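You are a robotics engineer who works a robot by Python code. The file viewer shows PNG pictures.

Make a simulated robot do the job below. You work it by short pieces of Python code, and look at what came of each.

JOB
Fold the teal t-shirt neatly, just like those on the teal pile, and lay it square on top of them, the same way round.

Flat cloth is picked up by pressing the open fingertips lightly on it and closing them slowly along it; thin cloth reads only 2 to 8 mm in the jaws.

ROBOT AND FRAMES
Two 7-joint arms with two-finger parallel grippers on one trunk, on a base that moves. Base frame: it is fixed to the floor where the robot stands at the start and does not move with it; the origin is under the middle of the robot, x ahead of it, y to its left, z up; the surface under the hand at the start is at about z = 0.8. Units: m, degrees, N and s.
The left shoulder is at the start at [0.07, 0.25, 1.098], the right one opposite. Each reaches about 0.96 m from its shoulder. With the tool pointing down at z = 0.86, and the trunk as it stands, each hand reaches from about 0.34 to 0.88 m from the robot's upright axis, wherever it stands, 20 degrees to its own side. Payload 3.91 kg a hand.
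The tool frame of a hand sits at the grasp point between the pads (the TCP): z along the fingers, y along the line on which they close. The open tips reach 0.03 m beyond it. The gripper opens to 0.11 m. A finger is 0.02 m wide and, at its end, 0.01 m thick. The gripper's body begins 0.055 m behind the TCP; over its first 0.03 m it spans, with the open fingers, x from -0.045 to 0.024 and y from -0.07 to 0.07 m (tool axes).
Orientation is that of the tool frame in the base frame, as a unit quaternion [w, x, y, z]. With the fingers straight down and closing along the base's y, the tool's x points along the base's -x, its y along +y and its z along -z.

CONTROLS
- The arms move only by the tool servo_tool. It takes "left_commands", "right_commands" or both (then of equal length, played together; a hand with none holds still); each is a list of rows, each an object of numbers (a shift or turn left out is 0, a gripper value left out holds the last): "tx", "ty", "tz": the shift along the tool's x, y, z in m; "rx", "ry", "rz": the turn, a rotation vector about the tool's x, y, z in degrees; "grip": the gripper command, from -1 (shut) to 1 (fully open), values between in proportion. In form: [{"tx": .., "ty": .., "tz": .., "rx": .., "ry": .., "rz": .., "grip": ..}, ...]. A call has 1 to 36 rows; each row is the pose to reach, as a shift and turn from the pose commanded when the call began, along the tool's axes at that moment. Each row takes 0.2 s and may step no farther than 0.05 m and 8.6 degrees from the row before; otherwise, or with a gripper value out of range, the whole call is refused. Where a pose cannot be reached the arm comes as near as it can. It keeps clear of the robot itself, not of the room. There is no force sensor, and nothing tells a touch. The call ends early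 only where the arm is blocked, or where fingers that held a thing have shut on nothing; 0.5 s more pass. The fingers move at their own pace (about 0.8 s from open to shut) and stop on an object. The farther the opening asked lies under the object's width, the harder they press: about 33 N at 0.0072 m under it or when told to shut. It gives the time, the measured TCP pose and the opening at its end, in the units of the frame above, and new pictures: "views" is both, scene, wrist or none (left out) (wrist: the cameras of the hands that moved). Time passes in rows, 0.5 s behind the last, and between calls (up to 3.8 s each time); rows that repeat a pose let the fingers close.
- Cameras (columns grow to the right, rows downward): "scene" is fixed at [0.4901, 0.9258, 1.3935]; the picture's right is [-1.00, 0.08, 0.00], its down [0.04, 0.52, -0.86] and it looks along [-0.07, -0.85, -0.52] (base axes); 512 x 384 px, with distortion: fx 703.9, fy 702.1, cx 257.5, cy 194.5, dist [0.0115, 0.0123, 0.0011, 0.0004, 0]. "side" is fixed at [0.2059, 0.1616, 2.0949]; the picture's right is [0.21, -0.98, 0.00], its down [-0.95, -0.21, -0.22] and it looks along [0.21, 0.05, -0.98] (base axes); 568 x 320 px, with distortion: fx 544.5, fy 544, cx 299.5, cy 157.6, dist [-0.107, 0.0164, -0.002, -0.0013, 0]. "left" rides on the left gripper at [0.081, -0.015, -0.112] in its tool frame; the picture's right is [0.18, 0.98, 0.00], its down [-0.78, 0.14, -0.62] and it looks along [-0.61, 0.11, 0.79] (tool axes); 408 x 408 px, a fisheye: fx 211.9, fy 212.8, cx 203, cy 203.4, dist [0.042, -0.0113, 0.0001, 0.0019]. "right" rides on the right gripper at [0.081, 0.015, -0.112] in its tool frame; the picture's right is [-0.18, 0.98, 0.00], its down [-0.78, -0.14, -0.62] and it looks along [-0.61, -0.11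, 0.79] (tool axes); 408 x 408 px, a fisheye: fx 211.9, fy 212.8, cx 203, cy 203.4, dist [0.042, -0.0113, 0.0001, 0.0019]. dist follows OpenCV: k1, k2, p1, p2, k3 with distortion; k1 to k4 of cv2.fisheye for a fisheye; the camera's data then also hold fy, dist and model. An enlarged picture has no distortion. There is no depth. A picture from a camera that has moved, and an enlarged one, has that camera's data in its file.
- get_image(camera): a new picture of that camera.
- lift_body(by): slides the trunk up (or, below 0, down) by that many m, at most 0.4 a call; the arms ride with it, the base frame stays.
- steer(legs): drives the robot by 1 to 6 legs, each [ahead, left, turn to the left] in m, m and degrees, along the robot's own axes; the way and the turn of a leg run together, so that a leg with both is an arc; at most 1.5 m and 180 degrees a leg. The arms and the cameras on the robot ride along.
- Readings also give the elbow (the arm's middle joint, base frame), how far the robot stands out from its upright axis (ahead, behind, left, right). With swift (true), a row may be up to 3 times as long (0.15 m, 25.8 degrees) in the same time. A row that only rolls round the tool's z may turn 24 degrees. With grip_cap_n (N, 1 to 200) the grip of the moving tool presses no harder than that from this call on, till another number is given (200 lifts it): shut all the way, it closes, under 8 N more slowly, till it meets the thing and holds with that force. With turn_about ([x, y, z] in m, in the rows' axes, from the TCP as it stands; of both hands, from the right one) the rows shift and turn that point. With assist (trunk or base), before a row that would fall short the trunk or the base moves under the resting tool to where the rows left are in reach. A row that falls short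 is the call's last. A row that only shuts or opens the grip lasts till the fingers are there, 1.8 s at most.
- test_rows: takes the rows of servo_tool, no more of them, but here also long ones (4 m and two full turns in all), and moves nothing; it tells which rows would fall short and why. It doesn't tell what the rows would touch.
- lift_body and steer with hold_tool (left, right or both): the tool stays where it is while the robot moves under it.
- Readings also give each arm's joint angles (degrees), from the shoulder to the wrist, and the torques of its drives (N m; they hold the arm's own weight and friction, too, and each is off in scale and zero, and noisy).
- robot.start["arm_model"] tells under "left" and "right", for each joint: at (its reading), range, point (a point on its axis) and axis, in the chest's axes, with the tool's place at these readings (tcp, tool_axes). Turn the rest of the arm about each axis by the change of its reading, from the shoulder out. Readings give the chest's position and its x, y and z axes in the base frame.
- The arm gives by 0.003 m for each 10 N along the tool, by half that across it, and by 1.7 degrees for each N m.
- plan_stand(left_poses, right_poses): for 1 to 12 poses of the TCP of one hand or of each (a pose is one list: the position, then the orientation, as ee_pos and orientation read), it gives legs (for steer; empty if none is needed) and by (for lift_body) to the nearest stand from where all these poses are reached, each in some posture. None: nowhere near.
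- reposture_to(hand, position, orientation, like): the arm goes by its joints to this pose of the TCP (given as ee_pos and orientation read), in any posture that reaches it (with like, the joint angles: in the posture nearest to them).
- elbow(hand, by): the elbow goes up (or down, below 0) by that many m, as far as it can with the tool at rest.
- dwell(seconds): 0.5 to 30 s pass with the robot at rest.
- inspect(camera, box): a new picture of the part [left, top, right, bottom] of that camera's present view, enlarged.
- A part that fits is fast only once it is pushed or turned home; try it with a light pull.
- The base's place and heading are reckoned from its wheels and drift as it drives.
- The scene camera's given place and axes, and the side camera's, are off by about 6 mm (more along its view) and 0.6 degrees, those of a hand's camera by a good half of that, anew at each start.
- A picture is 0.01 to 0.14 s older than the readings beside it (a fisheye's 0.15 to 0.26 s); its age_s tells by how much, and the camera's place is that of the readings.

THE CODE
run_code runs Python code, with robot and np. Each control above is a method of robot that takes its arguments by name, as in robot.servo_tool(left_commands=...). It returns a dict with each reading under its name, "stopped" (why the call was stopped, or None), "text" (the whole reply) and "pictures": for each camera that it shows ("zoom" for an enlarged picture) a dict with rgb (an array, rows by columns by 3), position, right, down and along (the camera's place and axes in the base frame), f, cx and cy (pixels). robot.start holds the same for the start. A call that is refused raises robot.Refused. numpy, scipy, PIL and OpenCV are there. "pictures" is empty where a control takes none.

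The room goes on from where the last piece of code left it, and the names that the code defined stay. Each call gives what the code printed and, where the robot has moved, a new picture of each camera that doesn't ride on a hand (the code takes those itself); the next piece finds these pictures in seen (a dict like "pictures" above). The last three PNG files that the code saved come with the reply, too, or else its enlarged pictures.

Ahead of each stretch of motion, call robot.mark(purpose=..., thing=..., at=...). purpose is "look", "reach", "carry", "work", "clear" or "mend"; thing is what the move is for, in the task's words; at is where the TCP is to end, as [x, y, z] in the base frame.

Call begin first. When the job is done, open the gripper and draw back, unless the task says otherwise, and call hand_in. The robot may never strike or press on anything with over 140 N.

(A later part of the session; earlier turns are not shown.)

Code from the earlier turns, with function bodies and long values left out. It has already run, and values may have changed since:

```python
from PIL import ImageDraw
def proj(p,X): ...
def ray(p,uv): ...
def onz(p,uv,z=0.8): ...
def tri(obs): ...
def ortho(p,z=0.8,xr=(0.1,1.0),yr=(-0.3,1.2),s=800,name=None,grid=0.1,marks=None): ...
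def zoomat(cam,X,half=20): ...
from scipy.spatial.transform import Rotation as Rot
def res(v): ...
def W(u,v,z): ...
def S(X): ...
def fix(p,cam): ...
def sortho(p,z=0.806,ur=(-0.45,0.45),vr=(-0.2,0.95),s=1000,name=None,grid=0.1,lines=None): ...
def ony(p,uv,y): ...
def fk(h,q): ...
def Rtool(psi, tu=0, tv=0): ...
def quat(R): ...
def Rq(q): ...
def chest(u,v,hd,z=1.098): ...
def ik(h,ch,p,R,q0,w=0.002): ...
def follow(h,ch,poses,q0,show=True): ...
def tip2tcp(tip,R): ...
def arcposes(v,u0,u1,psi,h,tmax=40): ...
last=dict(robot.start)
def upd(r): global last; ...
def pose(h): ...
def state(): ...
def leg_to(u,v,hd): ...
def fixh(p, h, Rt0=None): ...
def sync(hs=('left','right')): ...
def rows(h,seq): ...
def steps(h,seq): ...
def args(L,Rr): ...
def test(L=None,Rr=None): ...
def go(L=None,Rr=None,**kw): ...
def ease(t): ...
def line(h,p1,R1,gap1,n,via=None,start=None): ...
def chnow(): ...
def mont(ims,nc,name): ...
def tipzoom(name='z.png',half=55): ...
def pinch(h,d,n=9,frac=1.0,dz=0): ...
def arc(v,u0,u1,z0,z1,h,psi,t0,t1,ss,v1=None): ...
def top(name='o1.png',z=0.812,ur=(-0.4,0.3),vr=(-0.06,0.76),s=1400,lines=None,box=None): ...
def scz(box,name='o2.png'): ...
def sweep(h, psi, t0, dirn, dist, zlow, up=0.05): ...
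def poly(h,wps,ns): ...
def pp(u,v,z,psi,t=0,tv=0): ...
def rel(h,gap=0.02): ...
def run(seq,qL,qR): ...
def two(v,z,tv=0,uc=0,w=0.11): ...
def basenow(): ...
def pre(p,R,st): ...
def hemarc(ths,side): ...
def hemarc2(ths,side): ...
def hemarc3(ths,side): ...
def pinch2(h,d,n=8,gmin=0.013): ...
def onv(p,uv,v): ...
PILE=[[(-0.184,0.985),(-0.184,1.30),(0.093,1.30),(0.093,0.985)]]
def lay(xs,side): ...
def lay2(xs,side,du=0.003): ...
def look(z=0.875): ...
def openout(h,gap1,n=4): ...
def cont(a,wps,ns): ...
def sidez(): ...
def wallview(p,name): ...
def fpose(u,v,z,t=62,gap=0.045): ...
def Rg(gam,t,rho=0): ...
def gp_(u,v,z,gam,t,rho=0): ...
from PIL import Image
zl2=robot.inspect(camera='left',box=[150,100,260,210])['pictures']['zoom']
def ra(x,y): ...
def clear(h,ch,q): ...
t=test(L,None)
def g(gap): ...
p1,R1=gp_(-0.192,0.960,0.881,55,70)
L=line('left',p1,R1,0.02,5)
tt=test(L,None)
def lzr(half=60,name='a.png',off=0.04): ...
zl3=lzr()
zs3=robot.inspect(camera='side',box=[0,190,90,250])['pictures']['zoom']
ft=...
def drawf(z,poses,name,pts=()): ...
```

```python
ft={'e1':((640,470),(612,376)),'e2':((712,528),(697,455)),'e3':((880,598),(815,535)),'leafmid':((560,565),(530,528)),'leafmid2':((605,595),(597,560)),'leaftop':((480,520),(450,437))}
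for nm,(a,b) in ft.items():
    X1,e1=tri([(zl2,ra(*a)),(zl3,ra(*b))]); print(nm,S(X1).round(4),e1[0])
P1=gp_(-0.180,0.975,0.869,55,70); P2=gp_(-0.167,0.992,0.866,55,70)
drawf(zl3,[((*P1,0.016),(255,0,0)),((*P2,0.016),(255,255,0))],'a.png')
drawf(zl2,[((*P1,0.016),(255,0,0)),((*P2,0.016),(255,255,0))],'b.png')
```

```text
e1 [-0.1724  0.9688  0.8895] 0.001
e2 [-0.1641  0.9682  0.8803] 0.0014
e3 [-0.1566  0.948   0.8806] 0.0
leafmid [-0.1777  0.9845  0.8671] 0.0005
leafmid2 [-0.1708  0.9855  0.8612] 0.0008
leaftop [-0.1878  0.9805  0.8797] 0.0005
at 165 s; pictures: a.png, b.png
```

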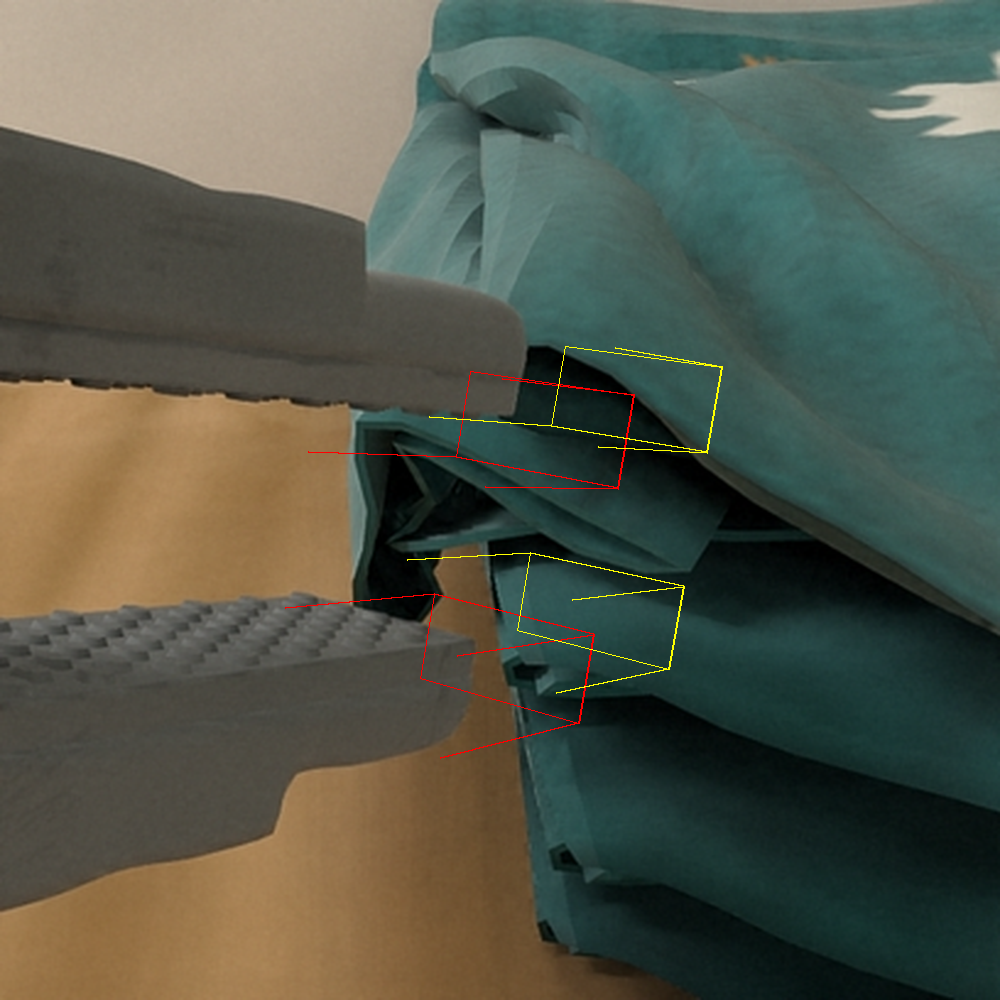

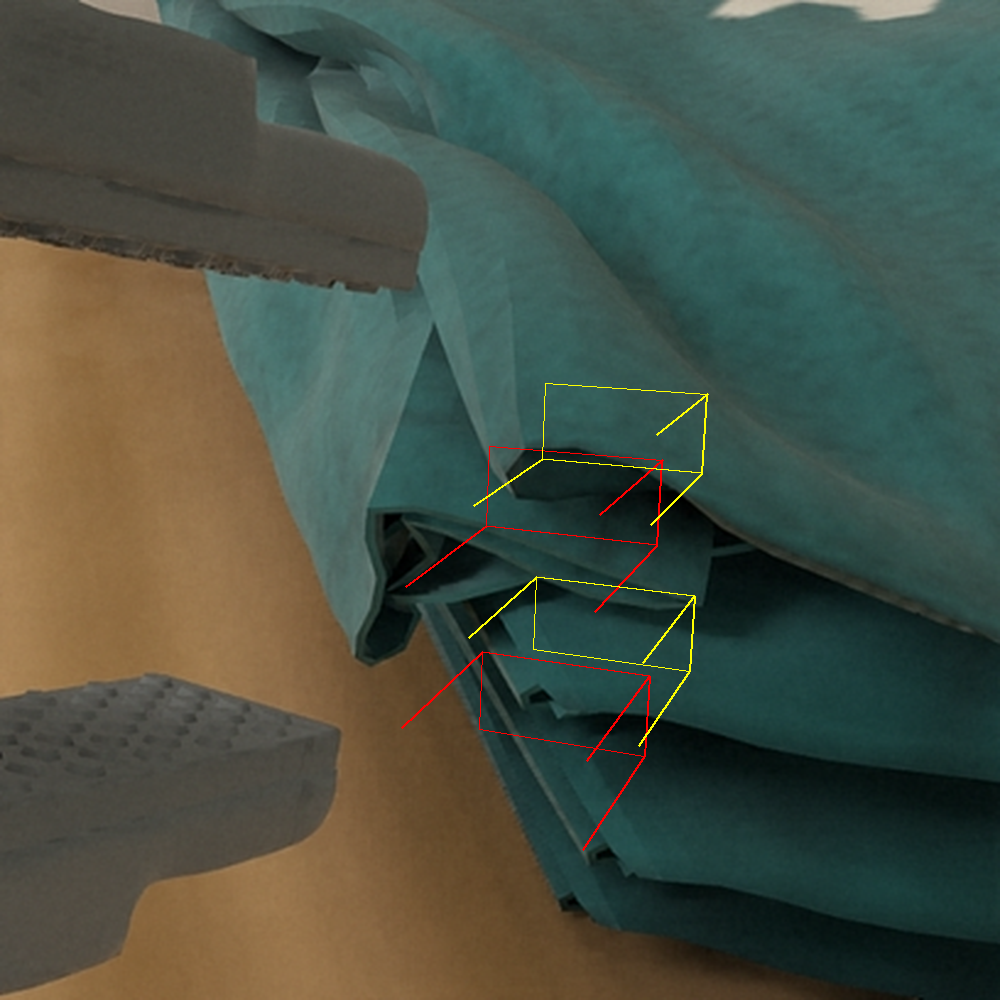

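```python
P0=gp_(-0.185,0.964,0.869,55,70); P1=gp_(-0.177,0.974,0.867,55,70); P2=gp_(-0.166,0.990,0.8655,55,70)
L=poly('left',[(*P0,0.016),(*P1,0.016),(*P2,0.016)],[2,2,3])
robot.mark(purpose='mend',thing='teal t-shirt, hem corner of the near side flap',at=[float(x) for x in P2[0]])
r=go(L,None); print(r['stopped']); state()
zl4=lzr()
zs4=robot.inspect(camera='side',box=[0,190,90,250])['pictures']['zoom']
Image.fromarray(zs4['rgb']).resize((1136,638),Image.LANCZOS).save('b.png')
```

```text
None
left tcp [-0.1818  0.9666  0.8768] tip [-0.1655  0.9897  0.8666] gap 0.0151 q [22.3, 2.2, -71.6, 108.4, -43.8, -87.6, 155.8] tq [13.01, -1.88, 5.65, 8.05, -0.31, 0.39, 0.18]
right tcp [0.1401 1.0692 0.9543] tip [0.14   1.0693 0.9243] gap 0.0998 q [90.1, 34.4, -97.4, 62.5, -86.6, 83.3, -96.7] tq [25.27, -0.28, 8.84, -1.05, -0.16, -0.76, -0.15]
base [-0.539  0.627  0.   ] 55.2 chest z 1.1897 t 166.8
at 167 s; pictures: scene, side, a.png, b.png
```

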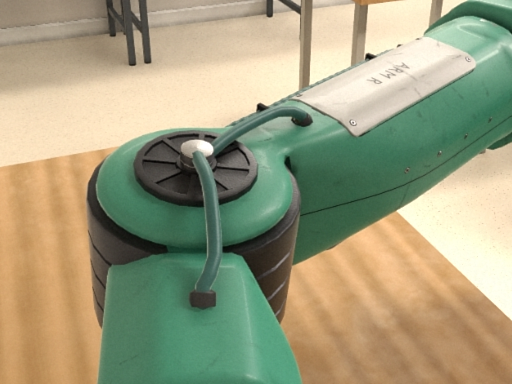

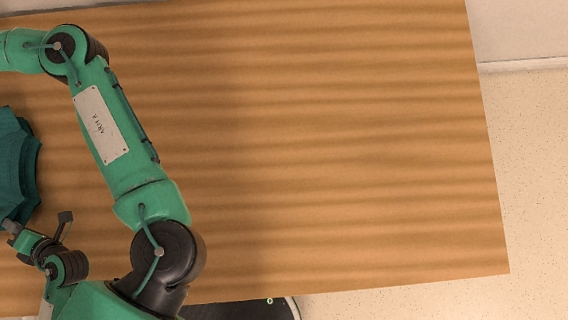

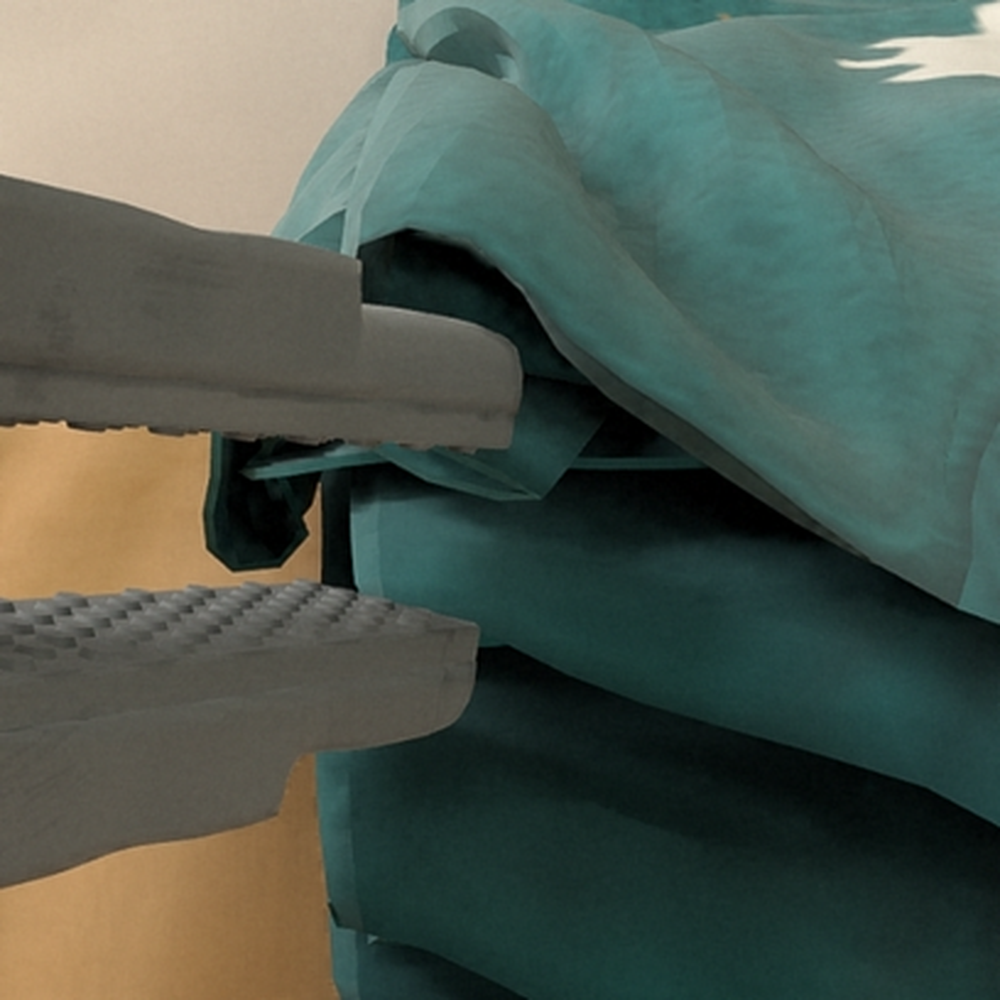

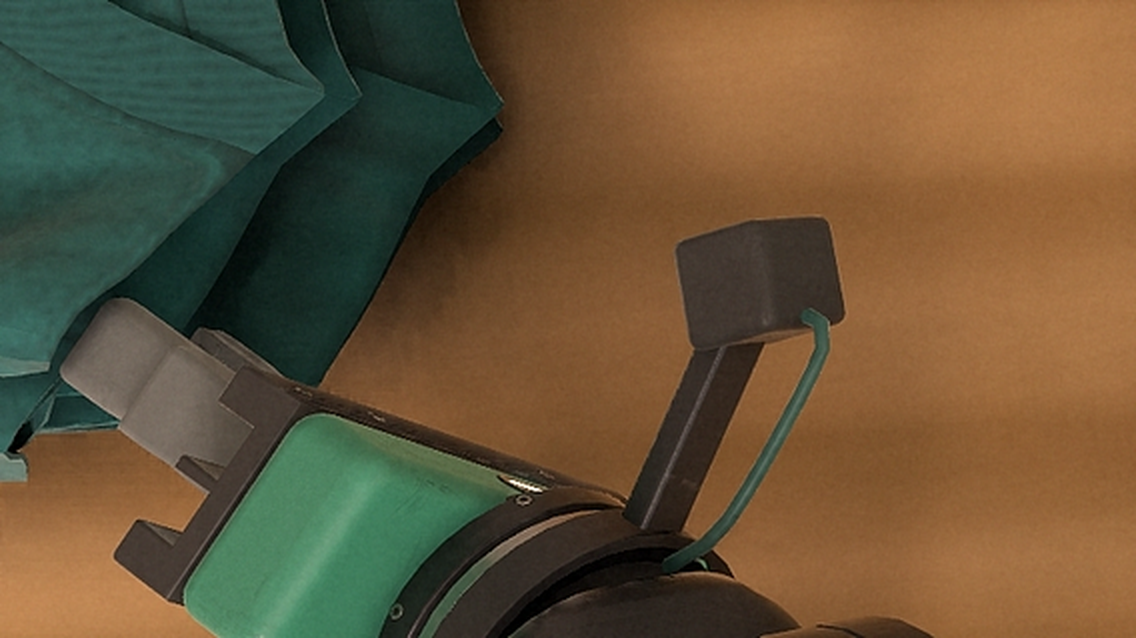

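```python
za=robot.inspect(camera='side',box=[0,98,90,158])['pictures']['zoom']
Image.fromarray(za['rgb']).resize((1136,638),Image.LANCZOS).save('a.png')
zb=robot.inspect(camera='side',box=[0,95,120,250])['pictures']['zoom']
I1=sortho(fix(zb,'side'),z=0.85,ur=(-0.26,0.16),vr=(0.88,1.08),s=2200,grid=0.05,lines=PILE); I1.save('b.png')
pl=robot.get_image(camera='left')['pictures']['left']; pr=robot.get_image(camera='right')['pictures']['right']
mont([Image.fromarray(pl['rgb']).resize((816,816),Image.LANCZOS).rotate(-90),Image.fromarray(pr['rgb']).resize((816,816),Image.LANCZOS)],2,'c.png')
for nm,a,b,zz in(('mine',(398,118),(325,95),0.862),('p3',(430,120),(360,95),0.85),('p2',(508,105),(503,105),0.83)):
    print(nm,S(onz(fix(zs3,'side'),(a[0]/2,a[1]/2),zz)).round(4),S(onz(fix(zs4,'side'),(b[0]/2,b[1]/2),zz)).round(4))
print(PILE)
```

```text
mine [-0.1233  0.9486  0.862 ] [-0.1166  0.9651  0.862 ]
p3 [-0.1223  0.9473  0.85  ] [-0.1151  0.9632  0.85  ]
p2 [-0.1168  0.9391  0.83  ] [-0.1167  0.9402  0.83  ]
[[(-0.184, 0.985), (-0.184, 1.3), (0.093, 1.3), (0.093, 0.985)]]
at 167 s; pictures: a.png, b.png, c.png
```

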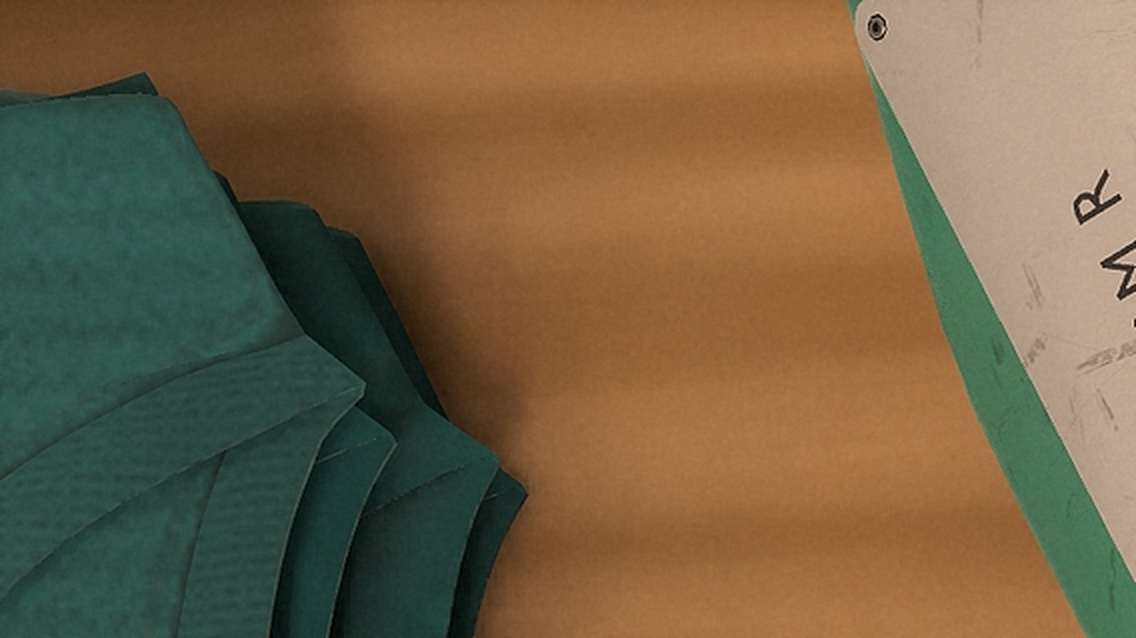

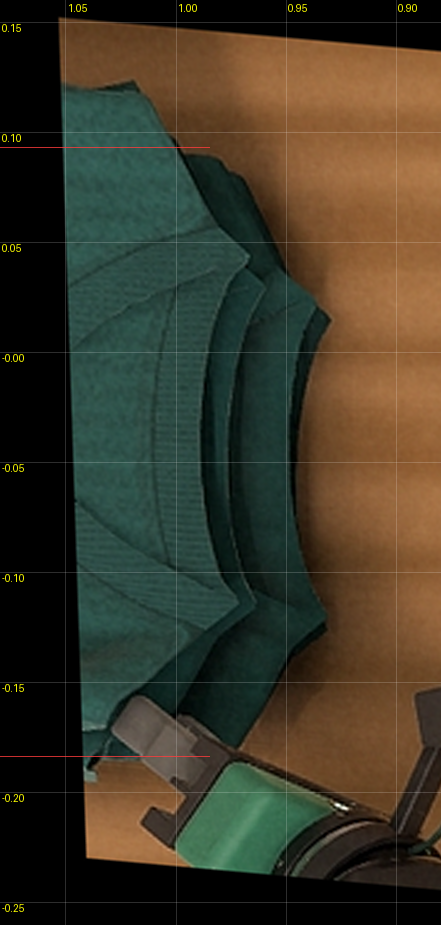

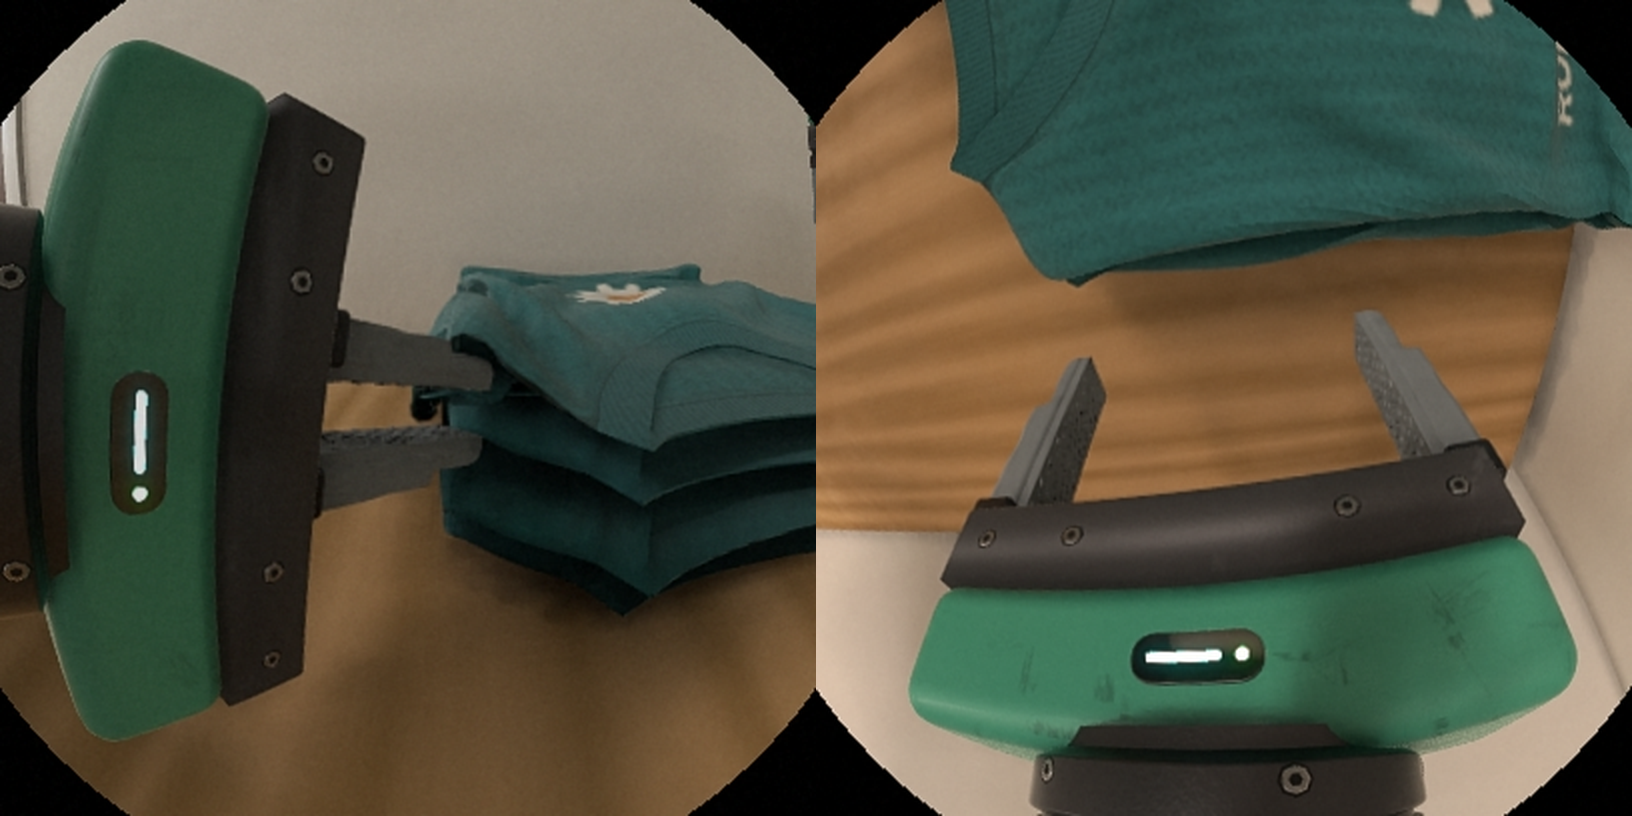

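```python
old=np.array(Image.open('/tmp/cur_right.png').resize((408,408),Image.LANCZOS))
pro=dict(pr); pro['rgb']=old
A=sortho(fixh(pro,'right'),z=0.875,ur=(-0.05,0.17),vr=(0.92,1.36),s=2200,grid=0.05,lines=PILE)
B=sortho(fixh(pr,'right'),z=0.875,ur=(-0.05,0.17),vr=(0.92,1.36),s=2200,grid=0.05,lines=PILE)
mont([A,B],1,'a.png')
print(last["left joints allow a turn about the tool's z of"])
ch=chnow(); q0=np.array(last['left_joint angles'])
for gam,t_,rho in((55,70,20),(55,70,35),(45,60,15),(45,60,25),(40,55,10),(35,55,10),(45,65,20)):
    q=q0.copy(); print(gam,t_,rho)
    for w in [(-0.177,1.005,0.87),(-0.115,1.0,0.876)]:
        p,R=gp_(*w,gam,t_,rho); q,e,er=ik('left',ch,p,R,q); print('  ',w,q.round(0),round(e,4),round(er,1),clear('left',ch,q))
```

```text
[360.0, -30.0]
55 70 20
   (-0.177, 1.005, 0.87) [ 27.   6. -74. 110. -39. -90. 139.] 0.0 0.0 (np.float64(0.105), array([-0.61,  0.99,  0.84]), array([-0.3 ,  0.84,  0.95]))
   (-0.115, 1.0, 0.876) [ 31.  -2. -73. 100. -38. -88. 140.] 0.0 0.0 (np.float64(0.096), array([-0.56,  0.98,  0.85]), array([-0.23,  0.83,  0.95]))
55 70 35
   (-0.177, 1.005, 0.87) [ 31.   7. -78. 110. -36. -93. 128.] 0.0 0.0 (np.float64(0.109), array([-0.61,  1.02,  0.85]), array([-0.3 ,  0.84,  0.95]))
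   (-0.115, 1.0, 0.876) [ 34.  -1. -77. 100. -35. -91. 128.] 0.0 0.0 (np.float64(0.101), array([-0.55,  1.  ,  0.86]), array([-0.23,  0.83,  0.95]))
45 60 15
   (-0.177, 1.005, 0.87) [ 29.   9. -70. 116. -22. -87. 136.] 0.0 0.0 (np.float64(0.133), array([-0.63,  1.02,  0.85]), array([-0.31,  0.87,  0.98]))
   (-0.115, 1.0, 0.876) [ 33.   2. -70. 106. -21. -86. 136.] 0.0 0.0 (np.float64(0.118), array([-0.57,  1.  ,  0.86]), array([-0.25,  0.87,  0.99]))
45 60 25
   (-0.177, 1.005, 0.87) [ 32.  10. -73. 116. -20. -88. 129.] 0.0 0.0 (np.float64(0.137), array([-0.62,  1.03,  0.86]), array([-0.31,  0.87,  0.98]))
   (-0.115, 1.0, 0.876) [ 36.   3. -72. 106. -19. -87. 129.] 0.0 0.0 (np.float64(0.123), array([-0.57,  1.02,  0.87]), array([-0.25,  0.87,  0.99]))
40 55 10
   (-0.177, 1.005, 0.87) [ 30.  10. -67. 117. -13. -86. 135.] 0.0 0.0 (np.float64(0.144), array([-0.63,  1.02,  0.85]), array([-0.32,  0.89,  1.  ]))
   (-0.115, 1.0, 0.876) [ 34.   3. -67. 107. -12. -85. 135.] 0.0 0.0 (np.float64(0.127), array([-0.57,  1.01,  0.86]), array([-0.25,  0.88,  1.  ]))
35 55 10
   (-0.177, 1.005, 0.87) [ 32.  13. -68. 118.  -8. -83. 134.] 0.0 0.0 (np.float64(0.152), array([-0.64,  1.04,  0.86]), array([-0.32,  0.9 ,  1.  ]))
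   (-0.115, 1.0, 0.876) [ 35.   5. -68. 109.  -8. -81. 133.] 0.0 0.0 (np.float64(0.135), array([-0.58,  1.03,  0.87]), array([-0.26,  0.9 ,  1.  ]))
45 65 20
   (-0.177, 1.005, 0.87) [ 30.  11. -74. 115. -27. -85. 135.] 0.0 0.0 (np.float64(0.127), array([-0.63,  1.03,  0.85]), array([-0.32,  0.86,  0.96]))
   (-0.115, 1.0, 0.876) [ 34.   3. -73. 106. -25. -83. 135.] 0.0 0.0 (np.float64(0.115), array([-0.58,  1.01,  0.86]), array([-0.26,  0.86,  0.97]))
at 167 s; pictures: a.png
```

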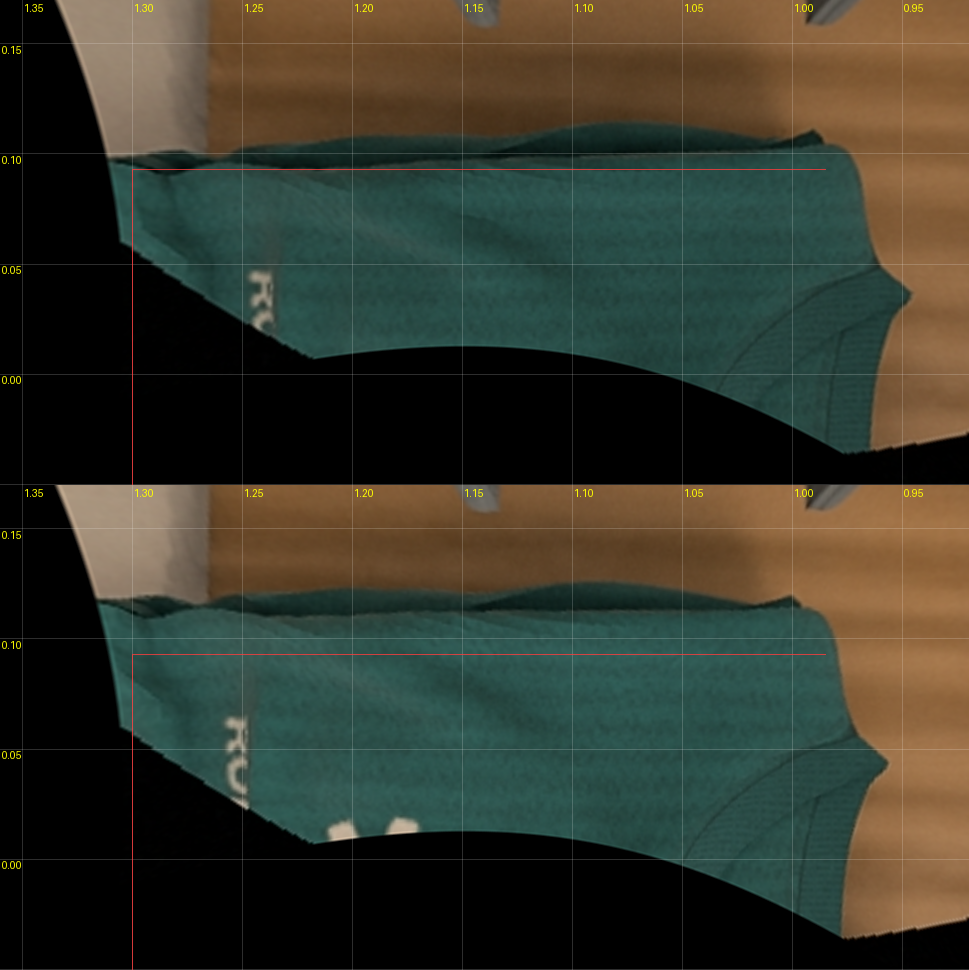

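```python
Pa=gp_(-0.174,0.977,0.869,55,70,10); Pb=gp_(-0.180,0.976,0.869,55,70,35)
L=poly('left',[(*Pa,0.016),(*Pb,0.022)],[2,4])
tt=test(L,None)
if 'short' not in tt['text']:
    robot.mark(purpose='mend',thing='teal t-shirt, hem corner of the near side flap',at=[float(x) for x in Pb[0]])
    r=go(L,None); print(r['stopped']); state()
zl5=lzr()
zs5=robot.inspect(camera='side',box=[0,190,90,250])['pictures']['zoom']
Image.fromarray(zs5['rgb']).resize((1136,638),Image.LANCZOS).save('b.png')
```

```text
steps (np.float64(0.008), np.float64(6.3)) None
every row is in reach
None
left tcp [-0.1951  0.9542  0.8787] tip [-0.1789  0.9773  0.8684] gap 0.0215 q [29.7, 4.8, -80.3, 110.7, -39.1, -95.8, 127.6] tq [15.01, -2.49, 7.12, 9.78, -1.0, 0.3, 0.27]
right tcp [0.1403 1.0694 0.9539] tip [0.1402 1.0695 0.9239] gap 0.0998 q [90.1, 34.4, -97.4, 62.7, -86.6, 83.3, -96.7] tq [25.04, 0.25, 8.92, -1.04, -0.16, -0.7, 0.0]
base [-0.539  0.627  0.   ] 55.2 chest z 1.1896 t 168.8
at 169 s; pictures: scene, side, a.png, b.png
```

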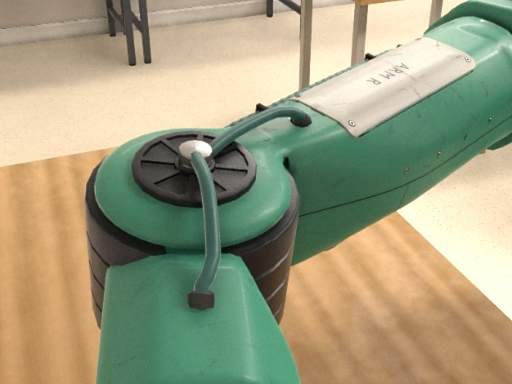

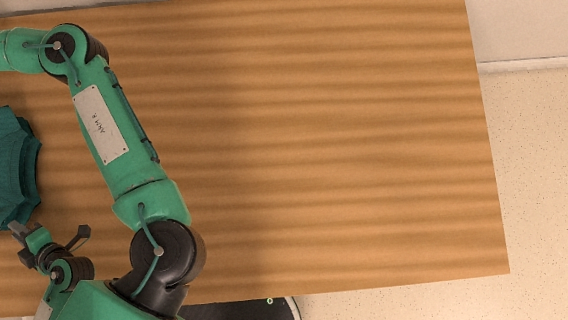

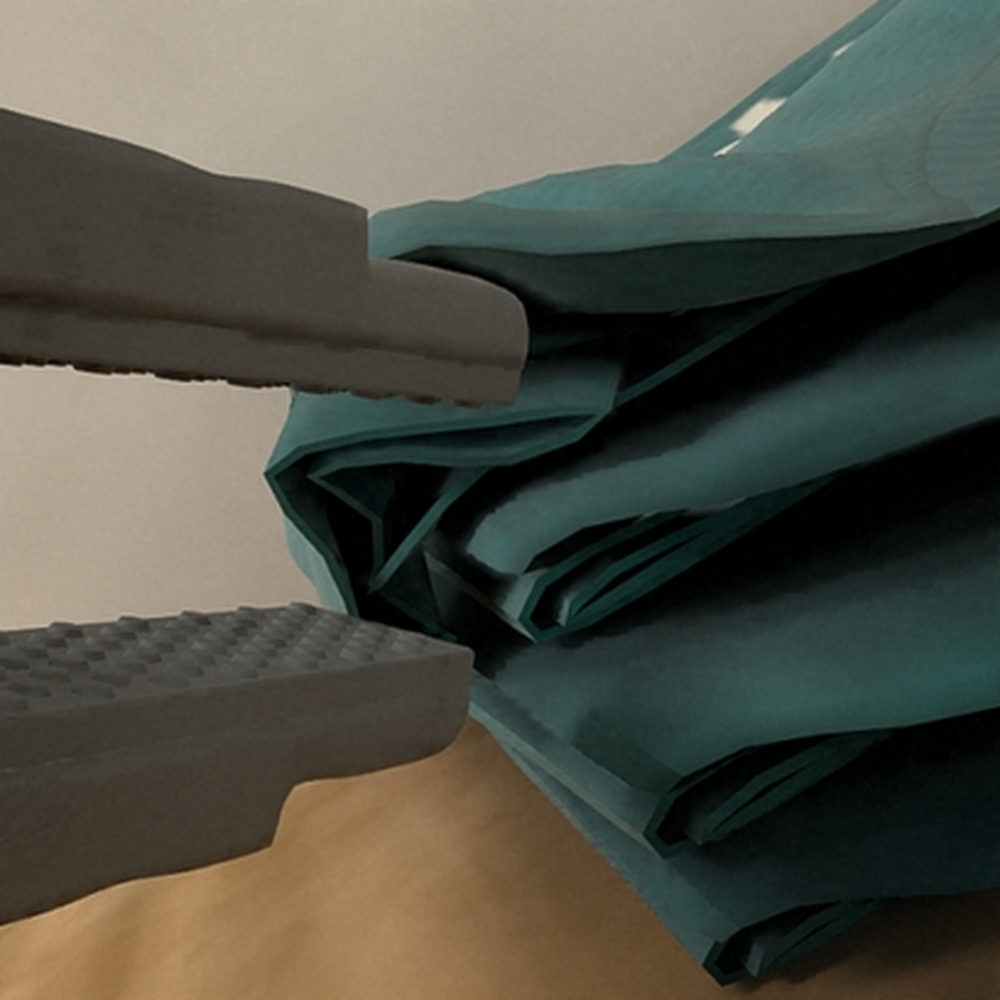

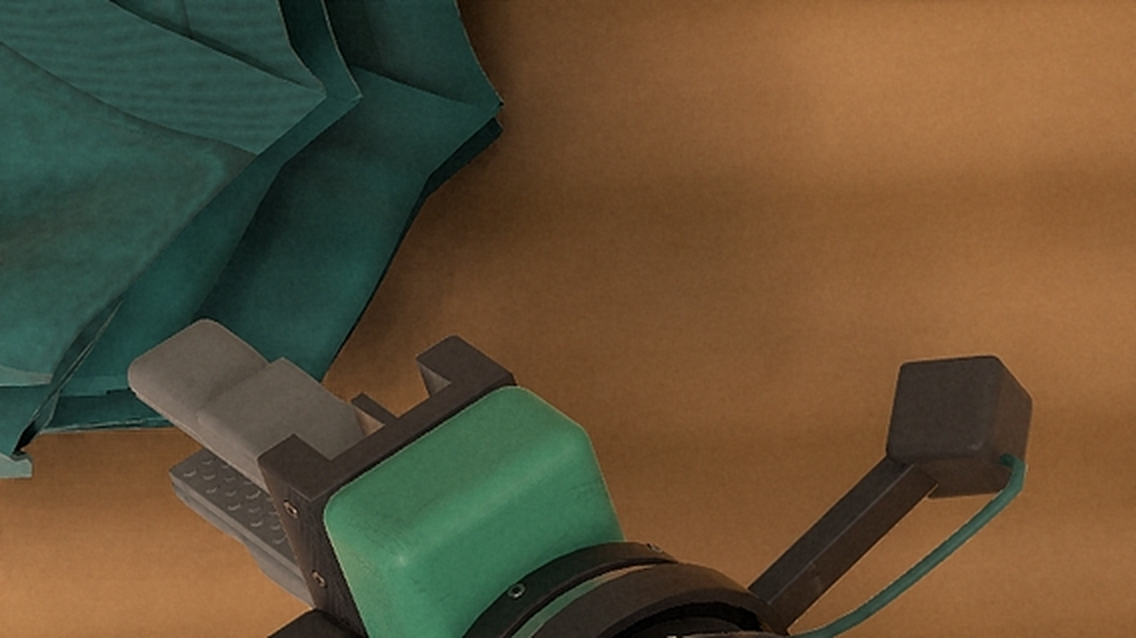

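```python
def shifted(z):
    # the old view, carried along with the top shirt's slide
    Rz=Rot.from_rotvec([0,0,np.radians(-2.1)]); c0=W(-0.1223,0.9473,0); c1=W(-0.1151,0.9632,0)
    q=dict(z); q['position']=Rz.apply(z['position']-c0)+c1
    for k_ in('right','down','along'): q[k_]=Rz.apply(z[k_])
    return q
s2,s3=shifted(zl2),shifted(zl3)
ft={'seam':[(s2,(700,603)),(s3,(692,571)),(zl4,(538,497)),(zl5,(606,413))],
    'bend':[(s2,(372,510)),(s3,(355,418)),(zl5,(266,474))],
    'inner':[(s2,(388,595)),(s3,(390,545)),(zl4,(250,472)),(zl5,(374,590))],
    'innertop':[(s2,(405,520)),(s3,(397,442)),(zl5,(311,477))],
    'pile3c':[(s2,(537,688)),(s3,(522,662)),(zl5,(537,572))],
    'upsh':[(s2,(578,448)),(s3,(560,346)),(zl5,(432,247))]}
for nm,o in ft.items():
    X1,e1=tri([(z_,ra(*a)) for z_,a in o]); print(nm,S(X1).round(4),[float(x) for x in e1])
X1,e1=tri([(zl4,ra(538,497)),(zl5,ra(606,413))]); print(S(X1).round(4),e1)
X1,e1=tri([(zl4,ra(250,472)),(zl5,ra(374,590))]); print(S(X1).round(4),e1)
print(S(zl5['position']).round(3))
P1=gp_(-0.177,0.995,0.868,55,70,35); P2=gp_(-0.175,1.012,0.870,55,70,35)
drawf(zl5,[((*pose('left'),0.0215),(0,0,255)),((*P1,0.022),(255,0,0)),((*P2,0.022),(255,255,0))],'a.png',pts=[W(-0.174,v_,0.858) for v_ in(0.985,0.995,1.005,1.015)])
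drawf(s3,[((*P1,0.022),(255,0,0)),((*P2,0.022),(255,255,0))],'b.png',pts=[W(-0.174,v_,0.858) for v_ in(0.985,0.995,1.005,1.015)])
```

```text
seam [-0.1542  0.9929  0.8646] [0.0013, 0.0011, 0.0009, 0.0004]
bend [-0.1895  1.0096  0.8782] [0.0008, 0.001, 0.0003]
inner [-0.1852  1.02    0.858 ] [0.0015, 0.0004, 0.0014, 0.0005]
innertop [-0.1848  1.0106  0.8748] [0.0009, 0.001, 0.0001]
pile3c [-0.1712  0.9997  0.8514] [0.0024, 0.0008, 0.0023]
upsh [-0.1661  0.9936  0.8902] [0.0032, 0.0019, 0.0045]
[-0.1536  0.9963  0.8642] [np.float64(0.0002), np.float64(0.0002)]
[-0.1848  1.025   0.8573] [np.float64(0.0005), np.float64(0.0005)]
[-0.201  0.815  0.885]
at 169 s; pictures: a.png, b.png
```

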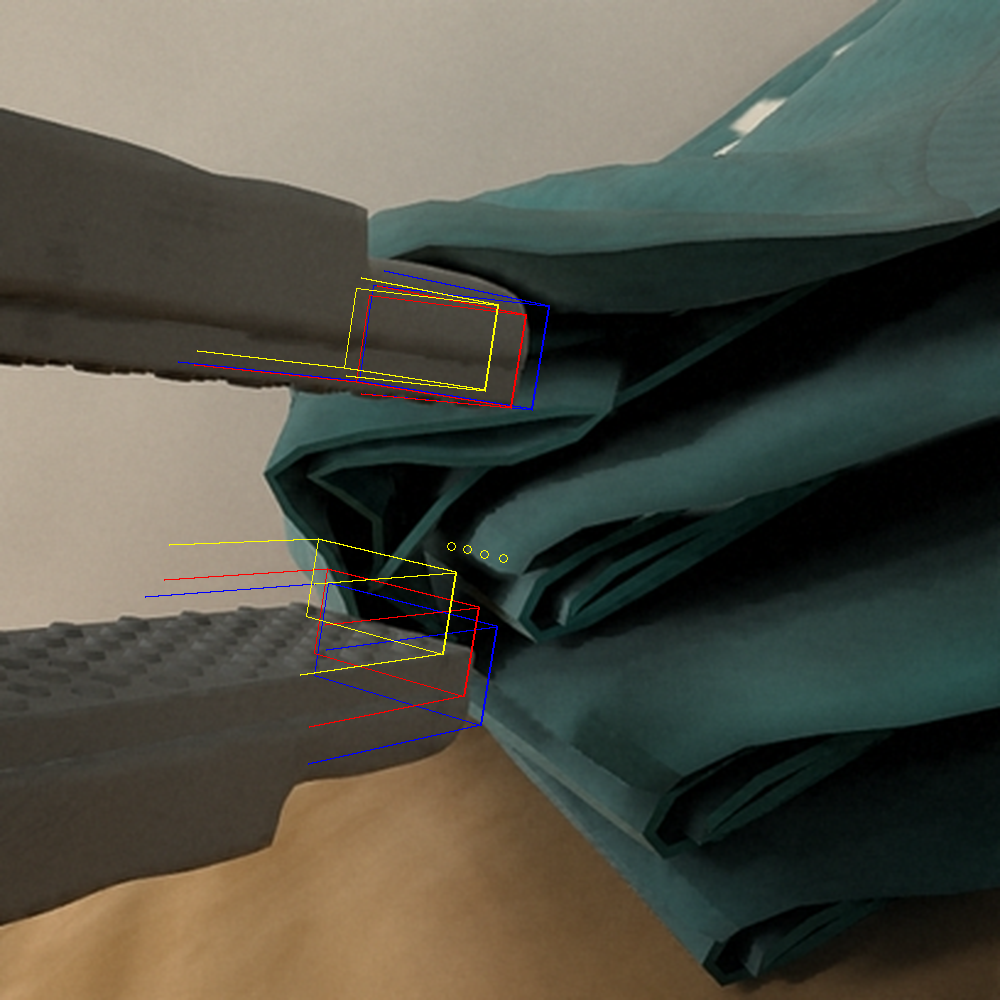

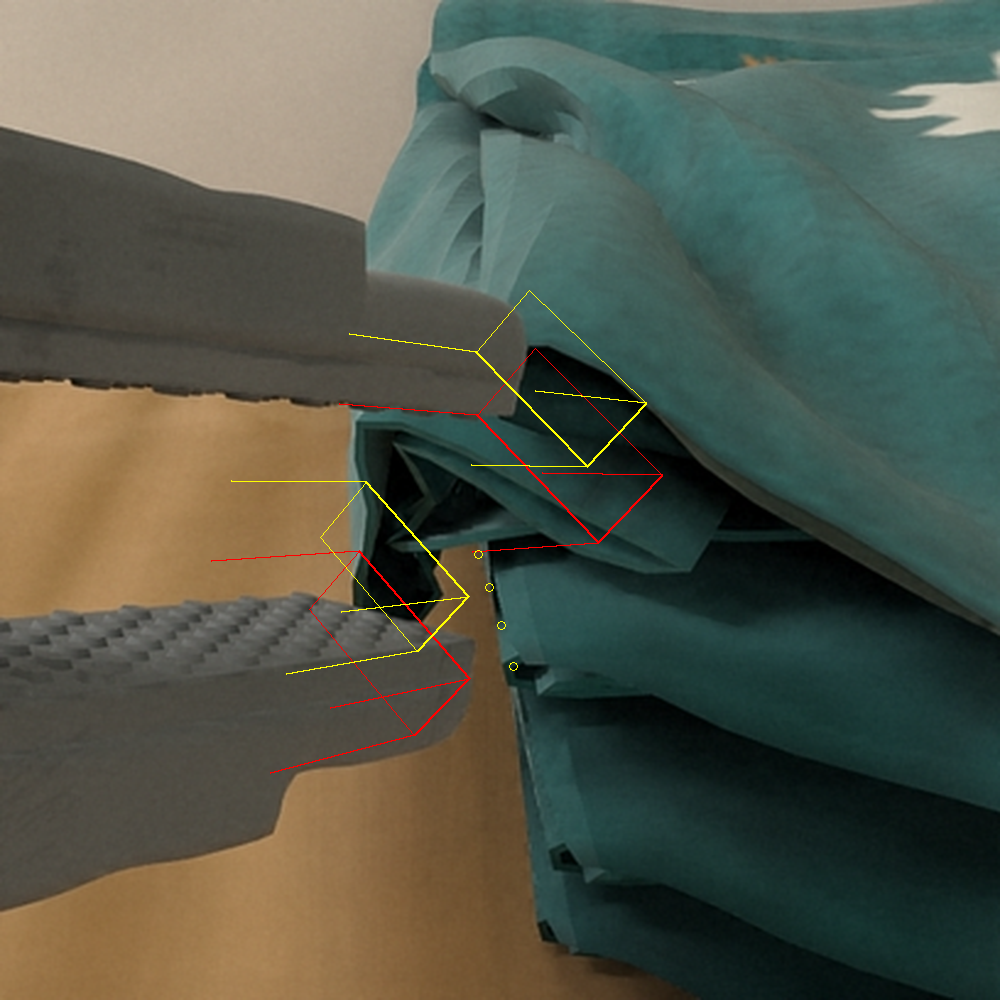

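```python
P1=gp_(-0.176,0.995,0.8695,55,70,35); P2=gp_(-0.1735,1.012,0.8725,55,70,35)
L=poly('left',[(*P1,0.018),(*P2,0.018)],[3,3])
robot.mark(purpose='mend',thing='teal t-shirt, hem corner of the near side flap',at=[float(x) for x in P2[0]])
r=go(L,None); print(r['stopped']); state()
zl6=lzr()
zs6=robot.inspect(camera='side',box=[0,190,90,250])['pictures']['zoom']
Image.fromarray(zs6['rgb']).resize((1136,638),Image.LANCZOS).save('b.png')
```

```text
None
left tcp [-0.1885  0.9903  0.8819] tip [-0.1724  1.0134  0.8716] gap 0.0186 q [31.7, 6.9, -77.3, 110.1, -35.8, -92.7, 127.2] tq [16.39, -2.6, 7.01, 10.19, -0.86, 0.22, 0.21]
right tcp [0.1404 1.0695 0.9538] tip [0.1403 1.0696 0.9238] gap 0.0998 q [90.2, 34.5, -97.4, 62.7, -86.6, 83.4, -96.7] tq [25.58, 0.51, 8.47, -0.76, -0.01, -0.62, -0.07]
base [-0.539  0.627  0.   ] 55.2 chest z 1.1887 t 170.5
at 171 s; pictures: scene, side, a.png, b.png
```

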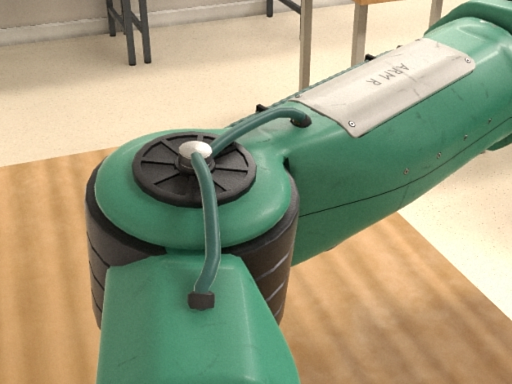

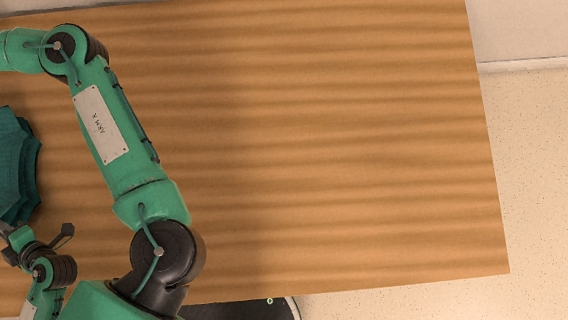

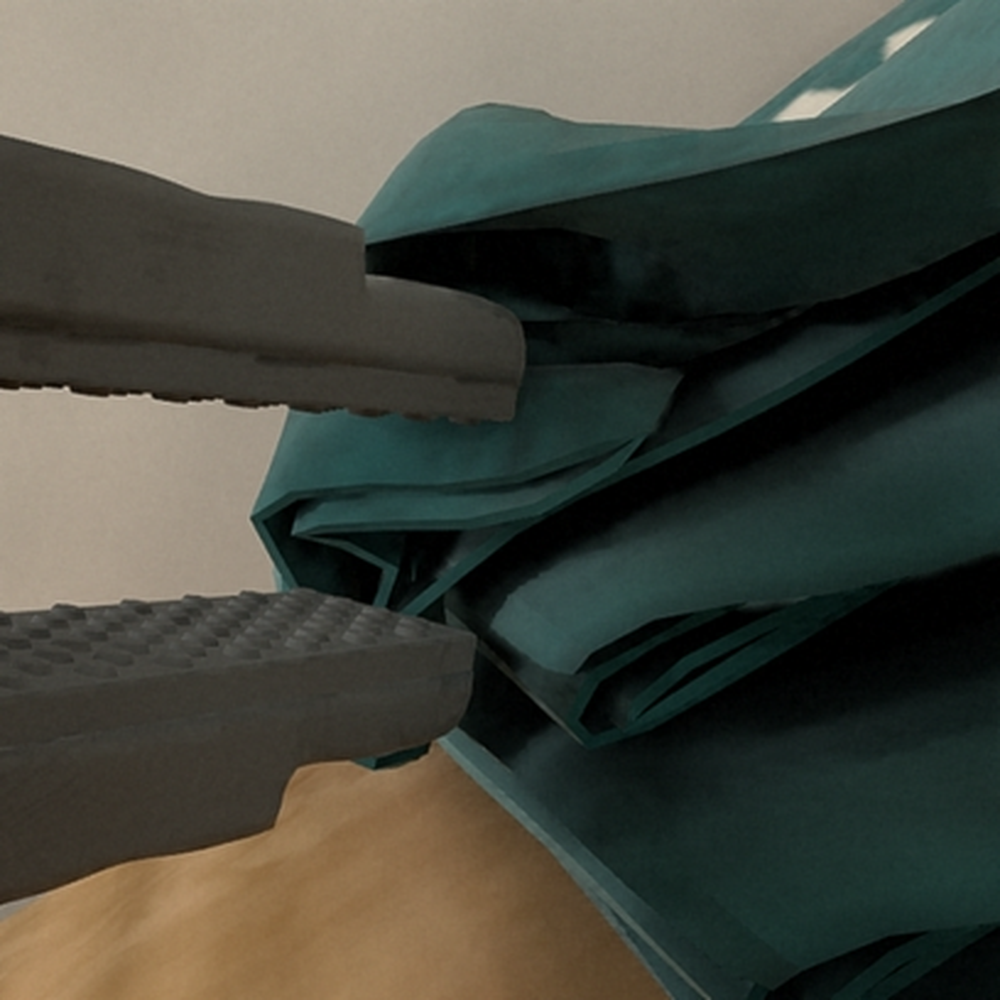

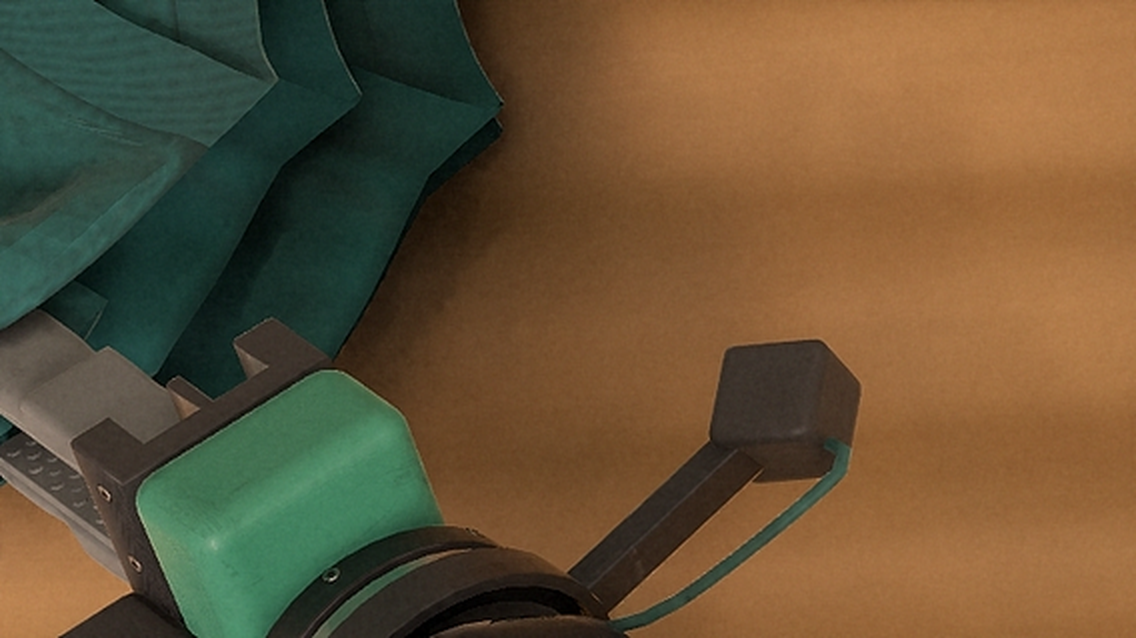

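```python
P3=gp_(-0.172,1.014,0.877,55,70,30)
L=poly('left',[(*P3,0.0)],[3]); L+= [L[-1]]
robot.mark(purpose='mend',thing='teal t-shirt, hem corner of the near side flap',at=[float(x) for x in P3[0]])
r=go(L,None); print(r['stopped']); state()
zl7=lzr()
zs7=robot.inspect(camera='side',box=[0,190,90,250])['pictures']['zoom']
Image.fromarray(zs7['rgb']).resize((1136,638),Image.LANCZOS).save('b.png')
```

```text
None
left tcp [-0.1875  0.9924  0.8869] tip [-0.1714  1.0154  0.8765] gap 0.0029 q [30.6, 6.4, -75.5, 110.4, -36.2, -92.0, 130.3] tq [16.8, -2.18, 7.28, 11.22, -0.89, 0.22, 0.22]
right tcp [0.1403 1.0694 0.9541] tip [0.1403 1.0695 0.9241] gap 0.0998 q [90.2, 34.5, -97.4, 62.7, -86.6, 83.3, -96.7] tq [25.54, -0.34, 8.93, -1.43, -0.15, -0.78, -0.02]
base [-0.539  0.627  0.   ] 55.2 chest z 1.1888 t 171.5
at 172 s; pictures: scene, side, a.png, b.png
```

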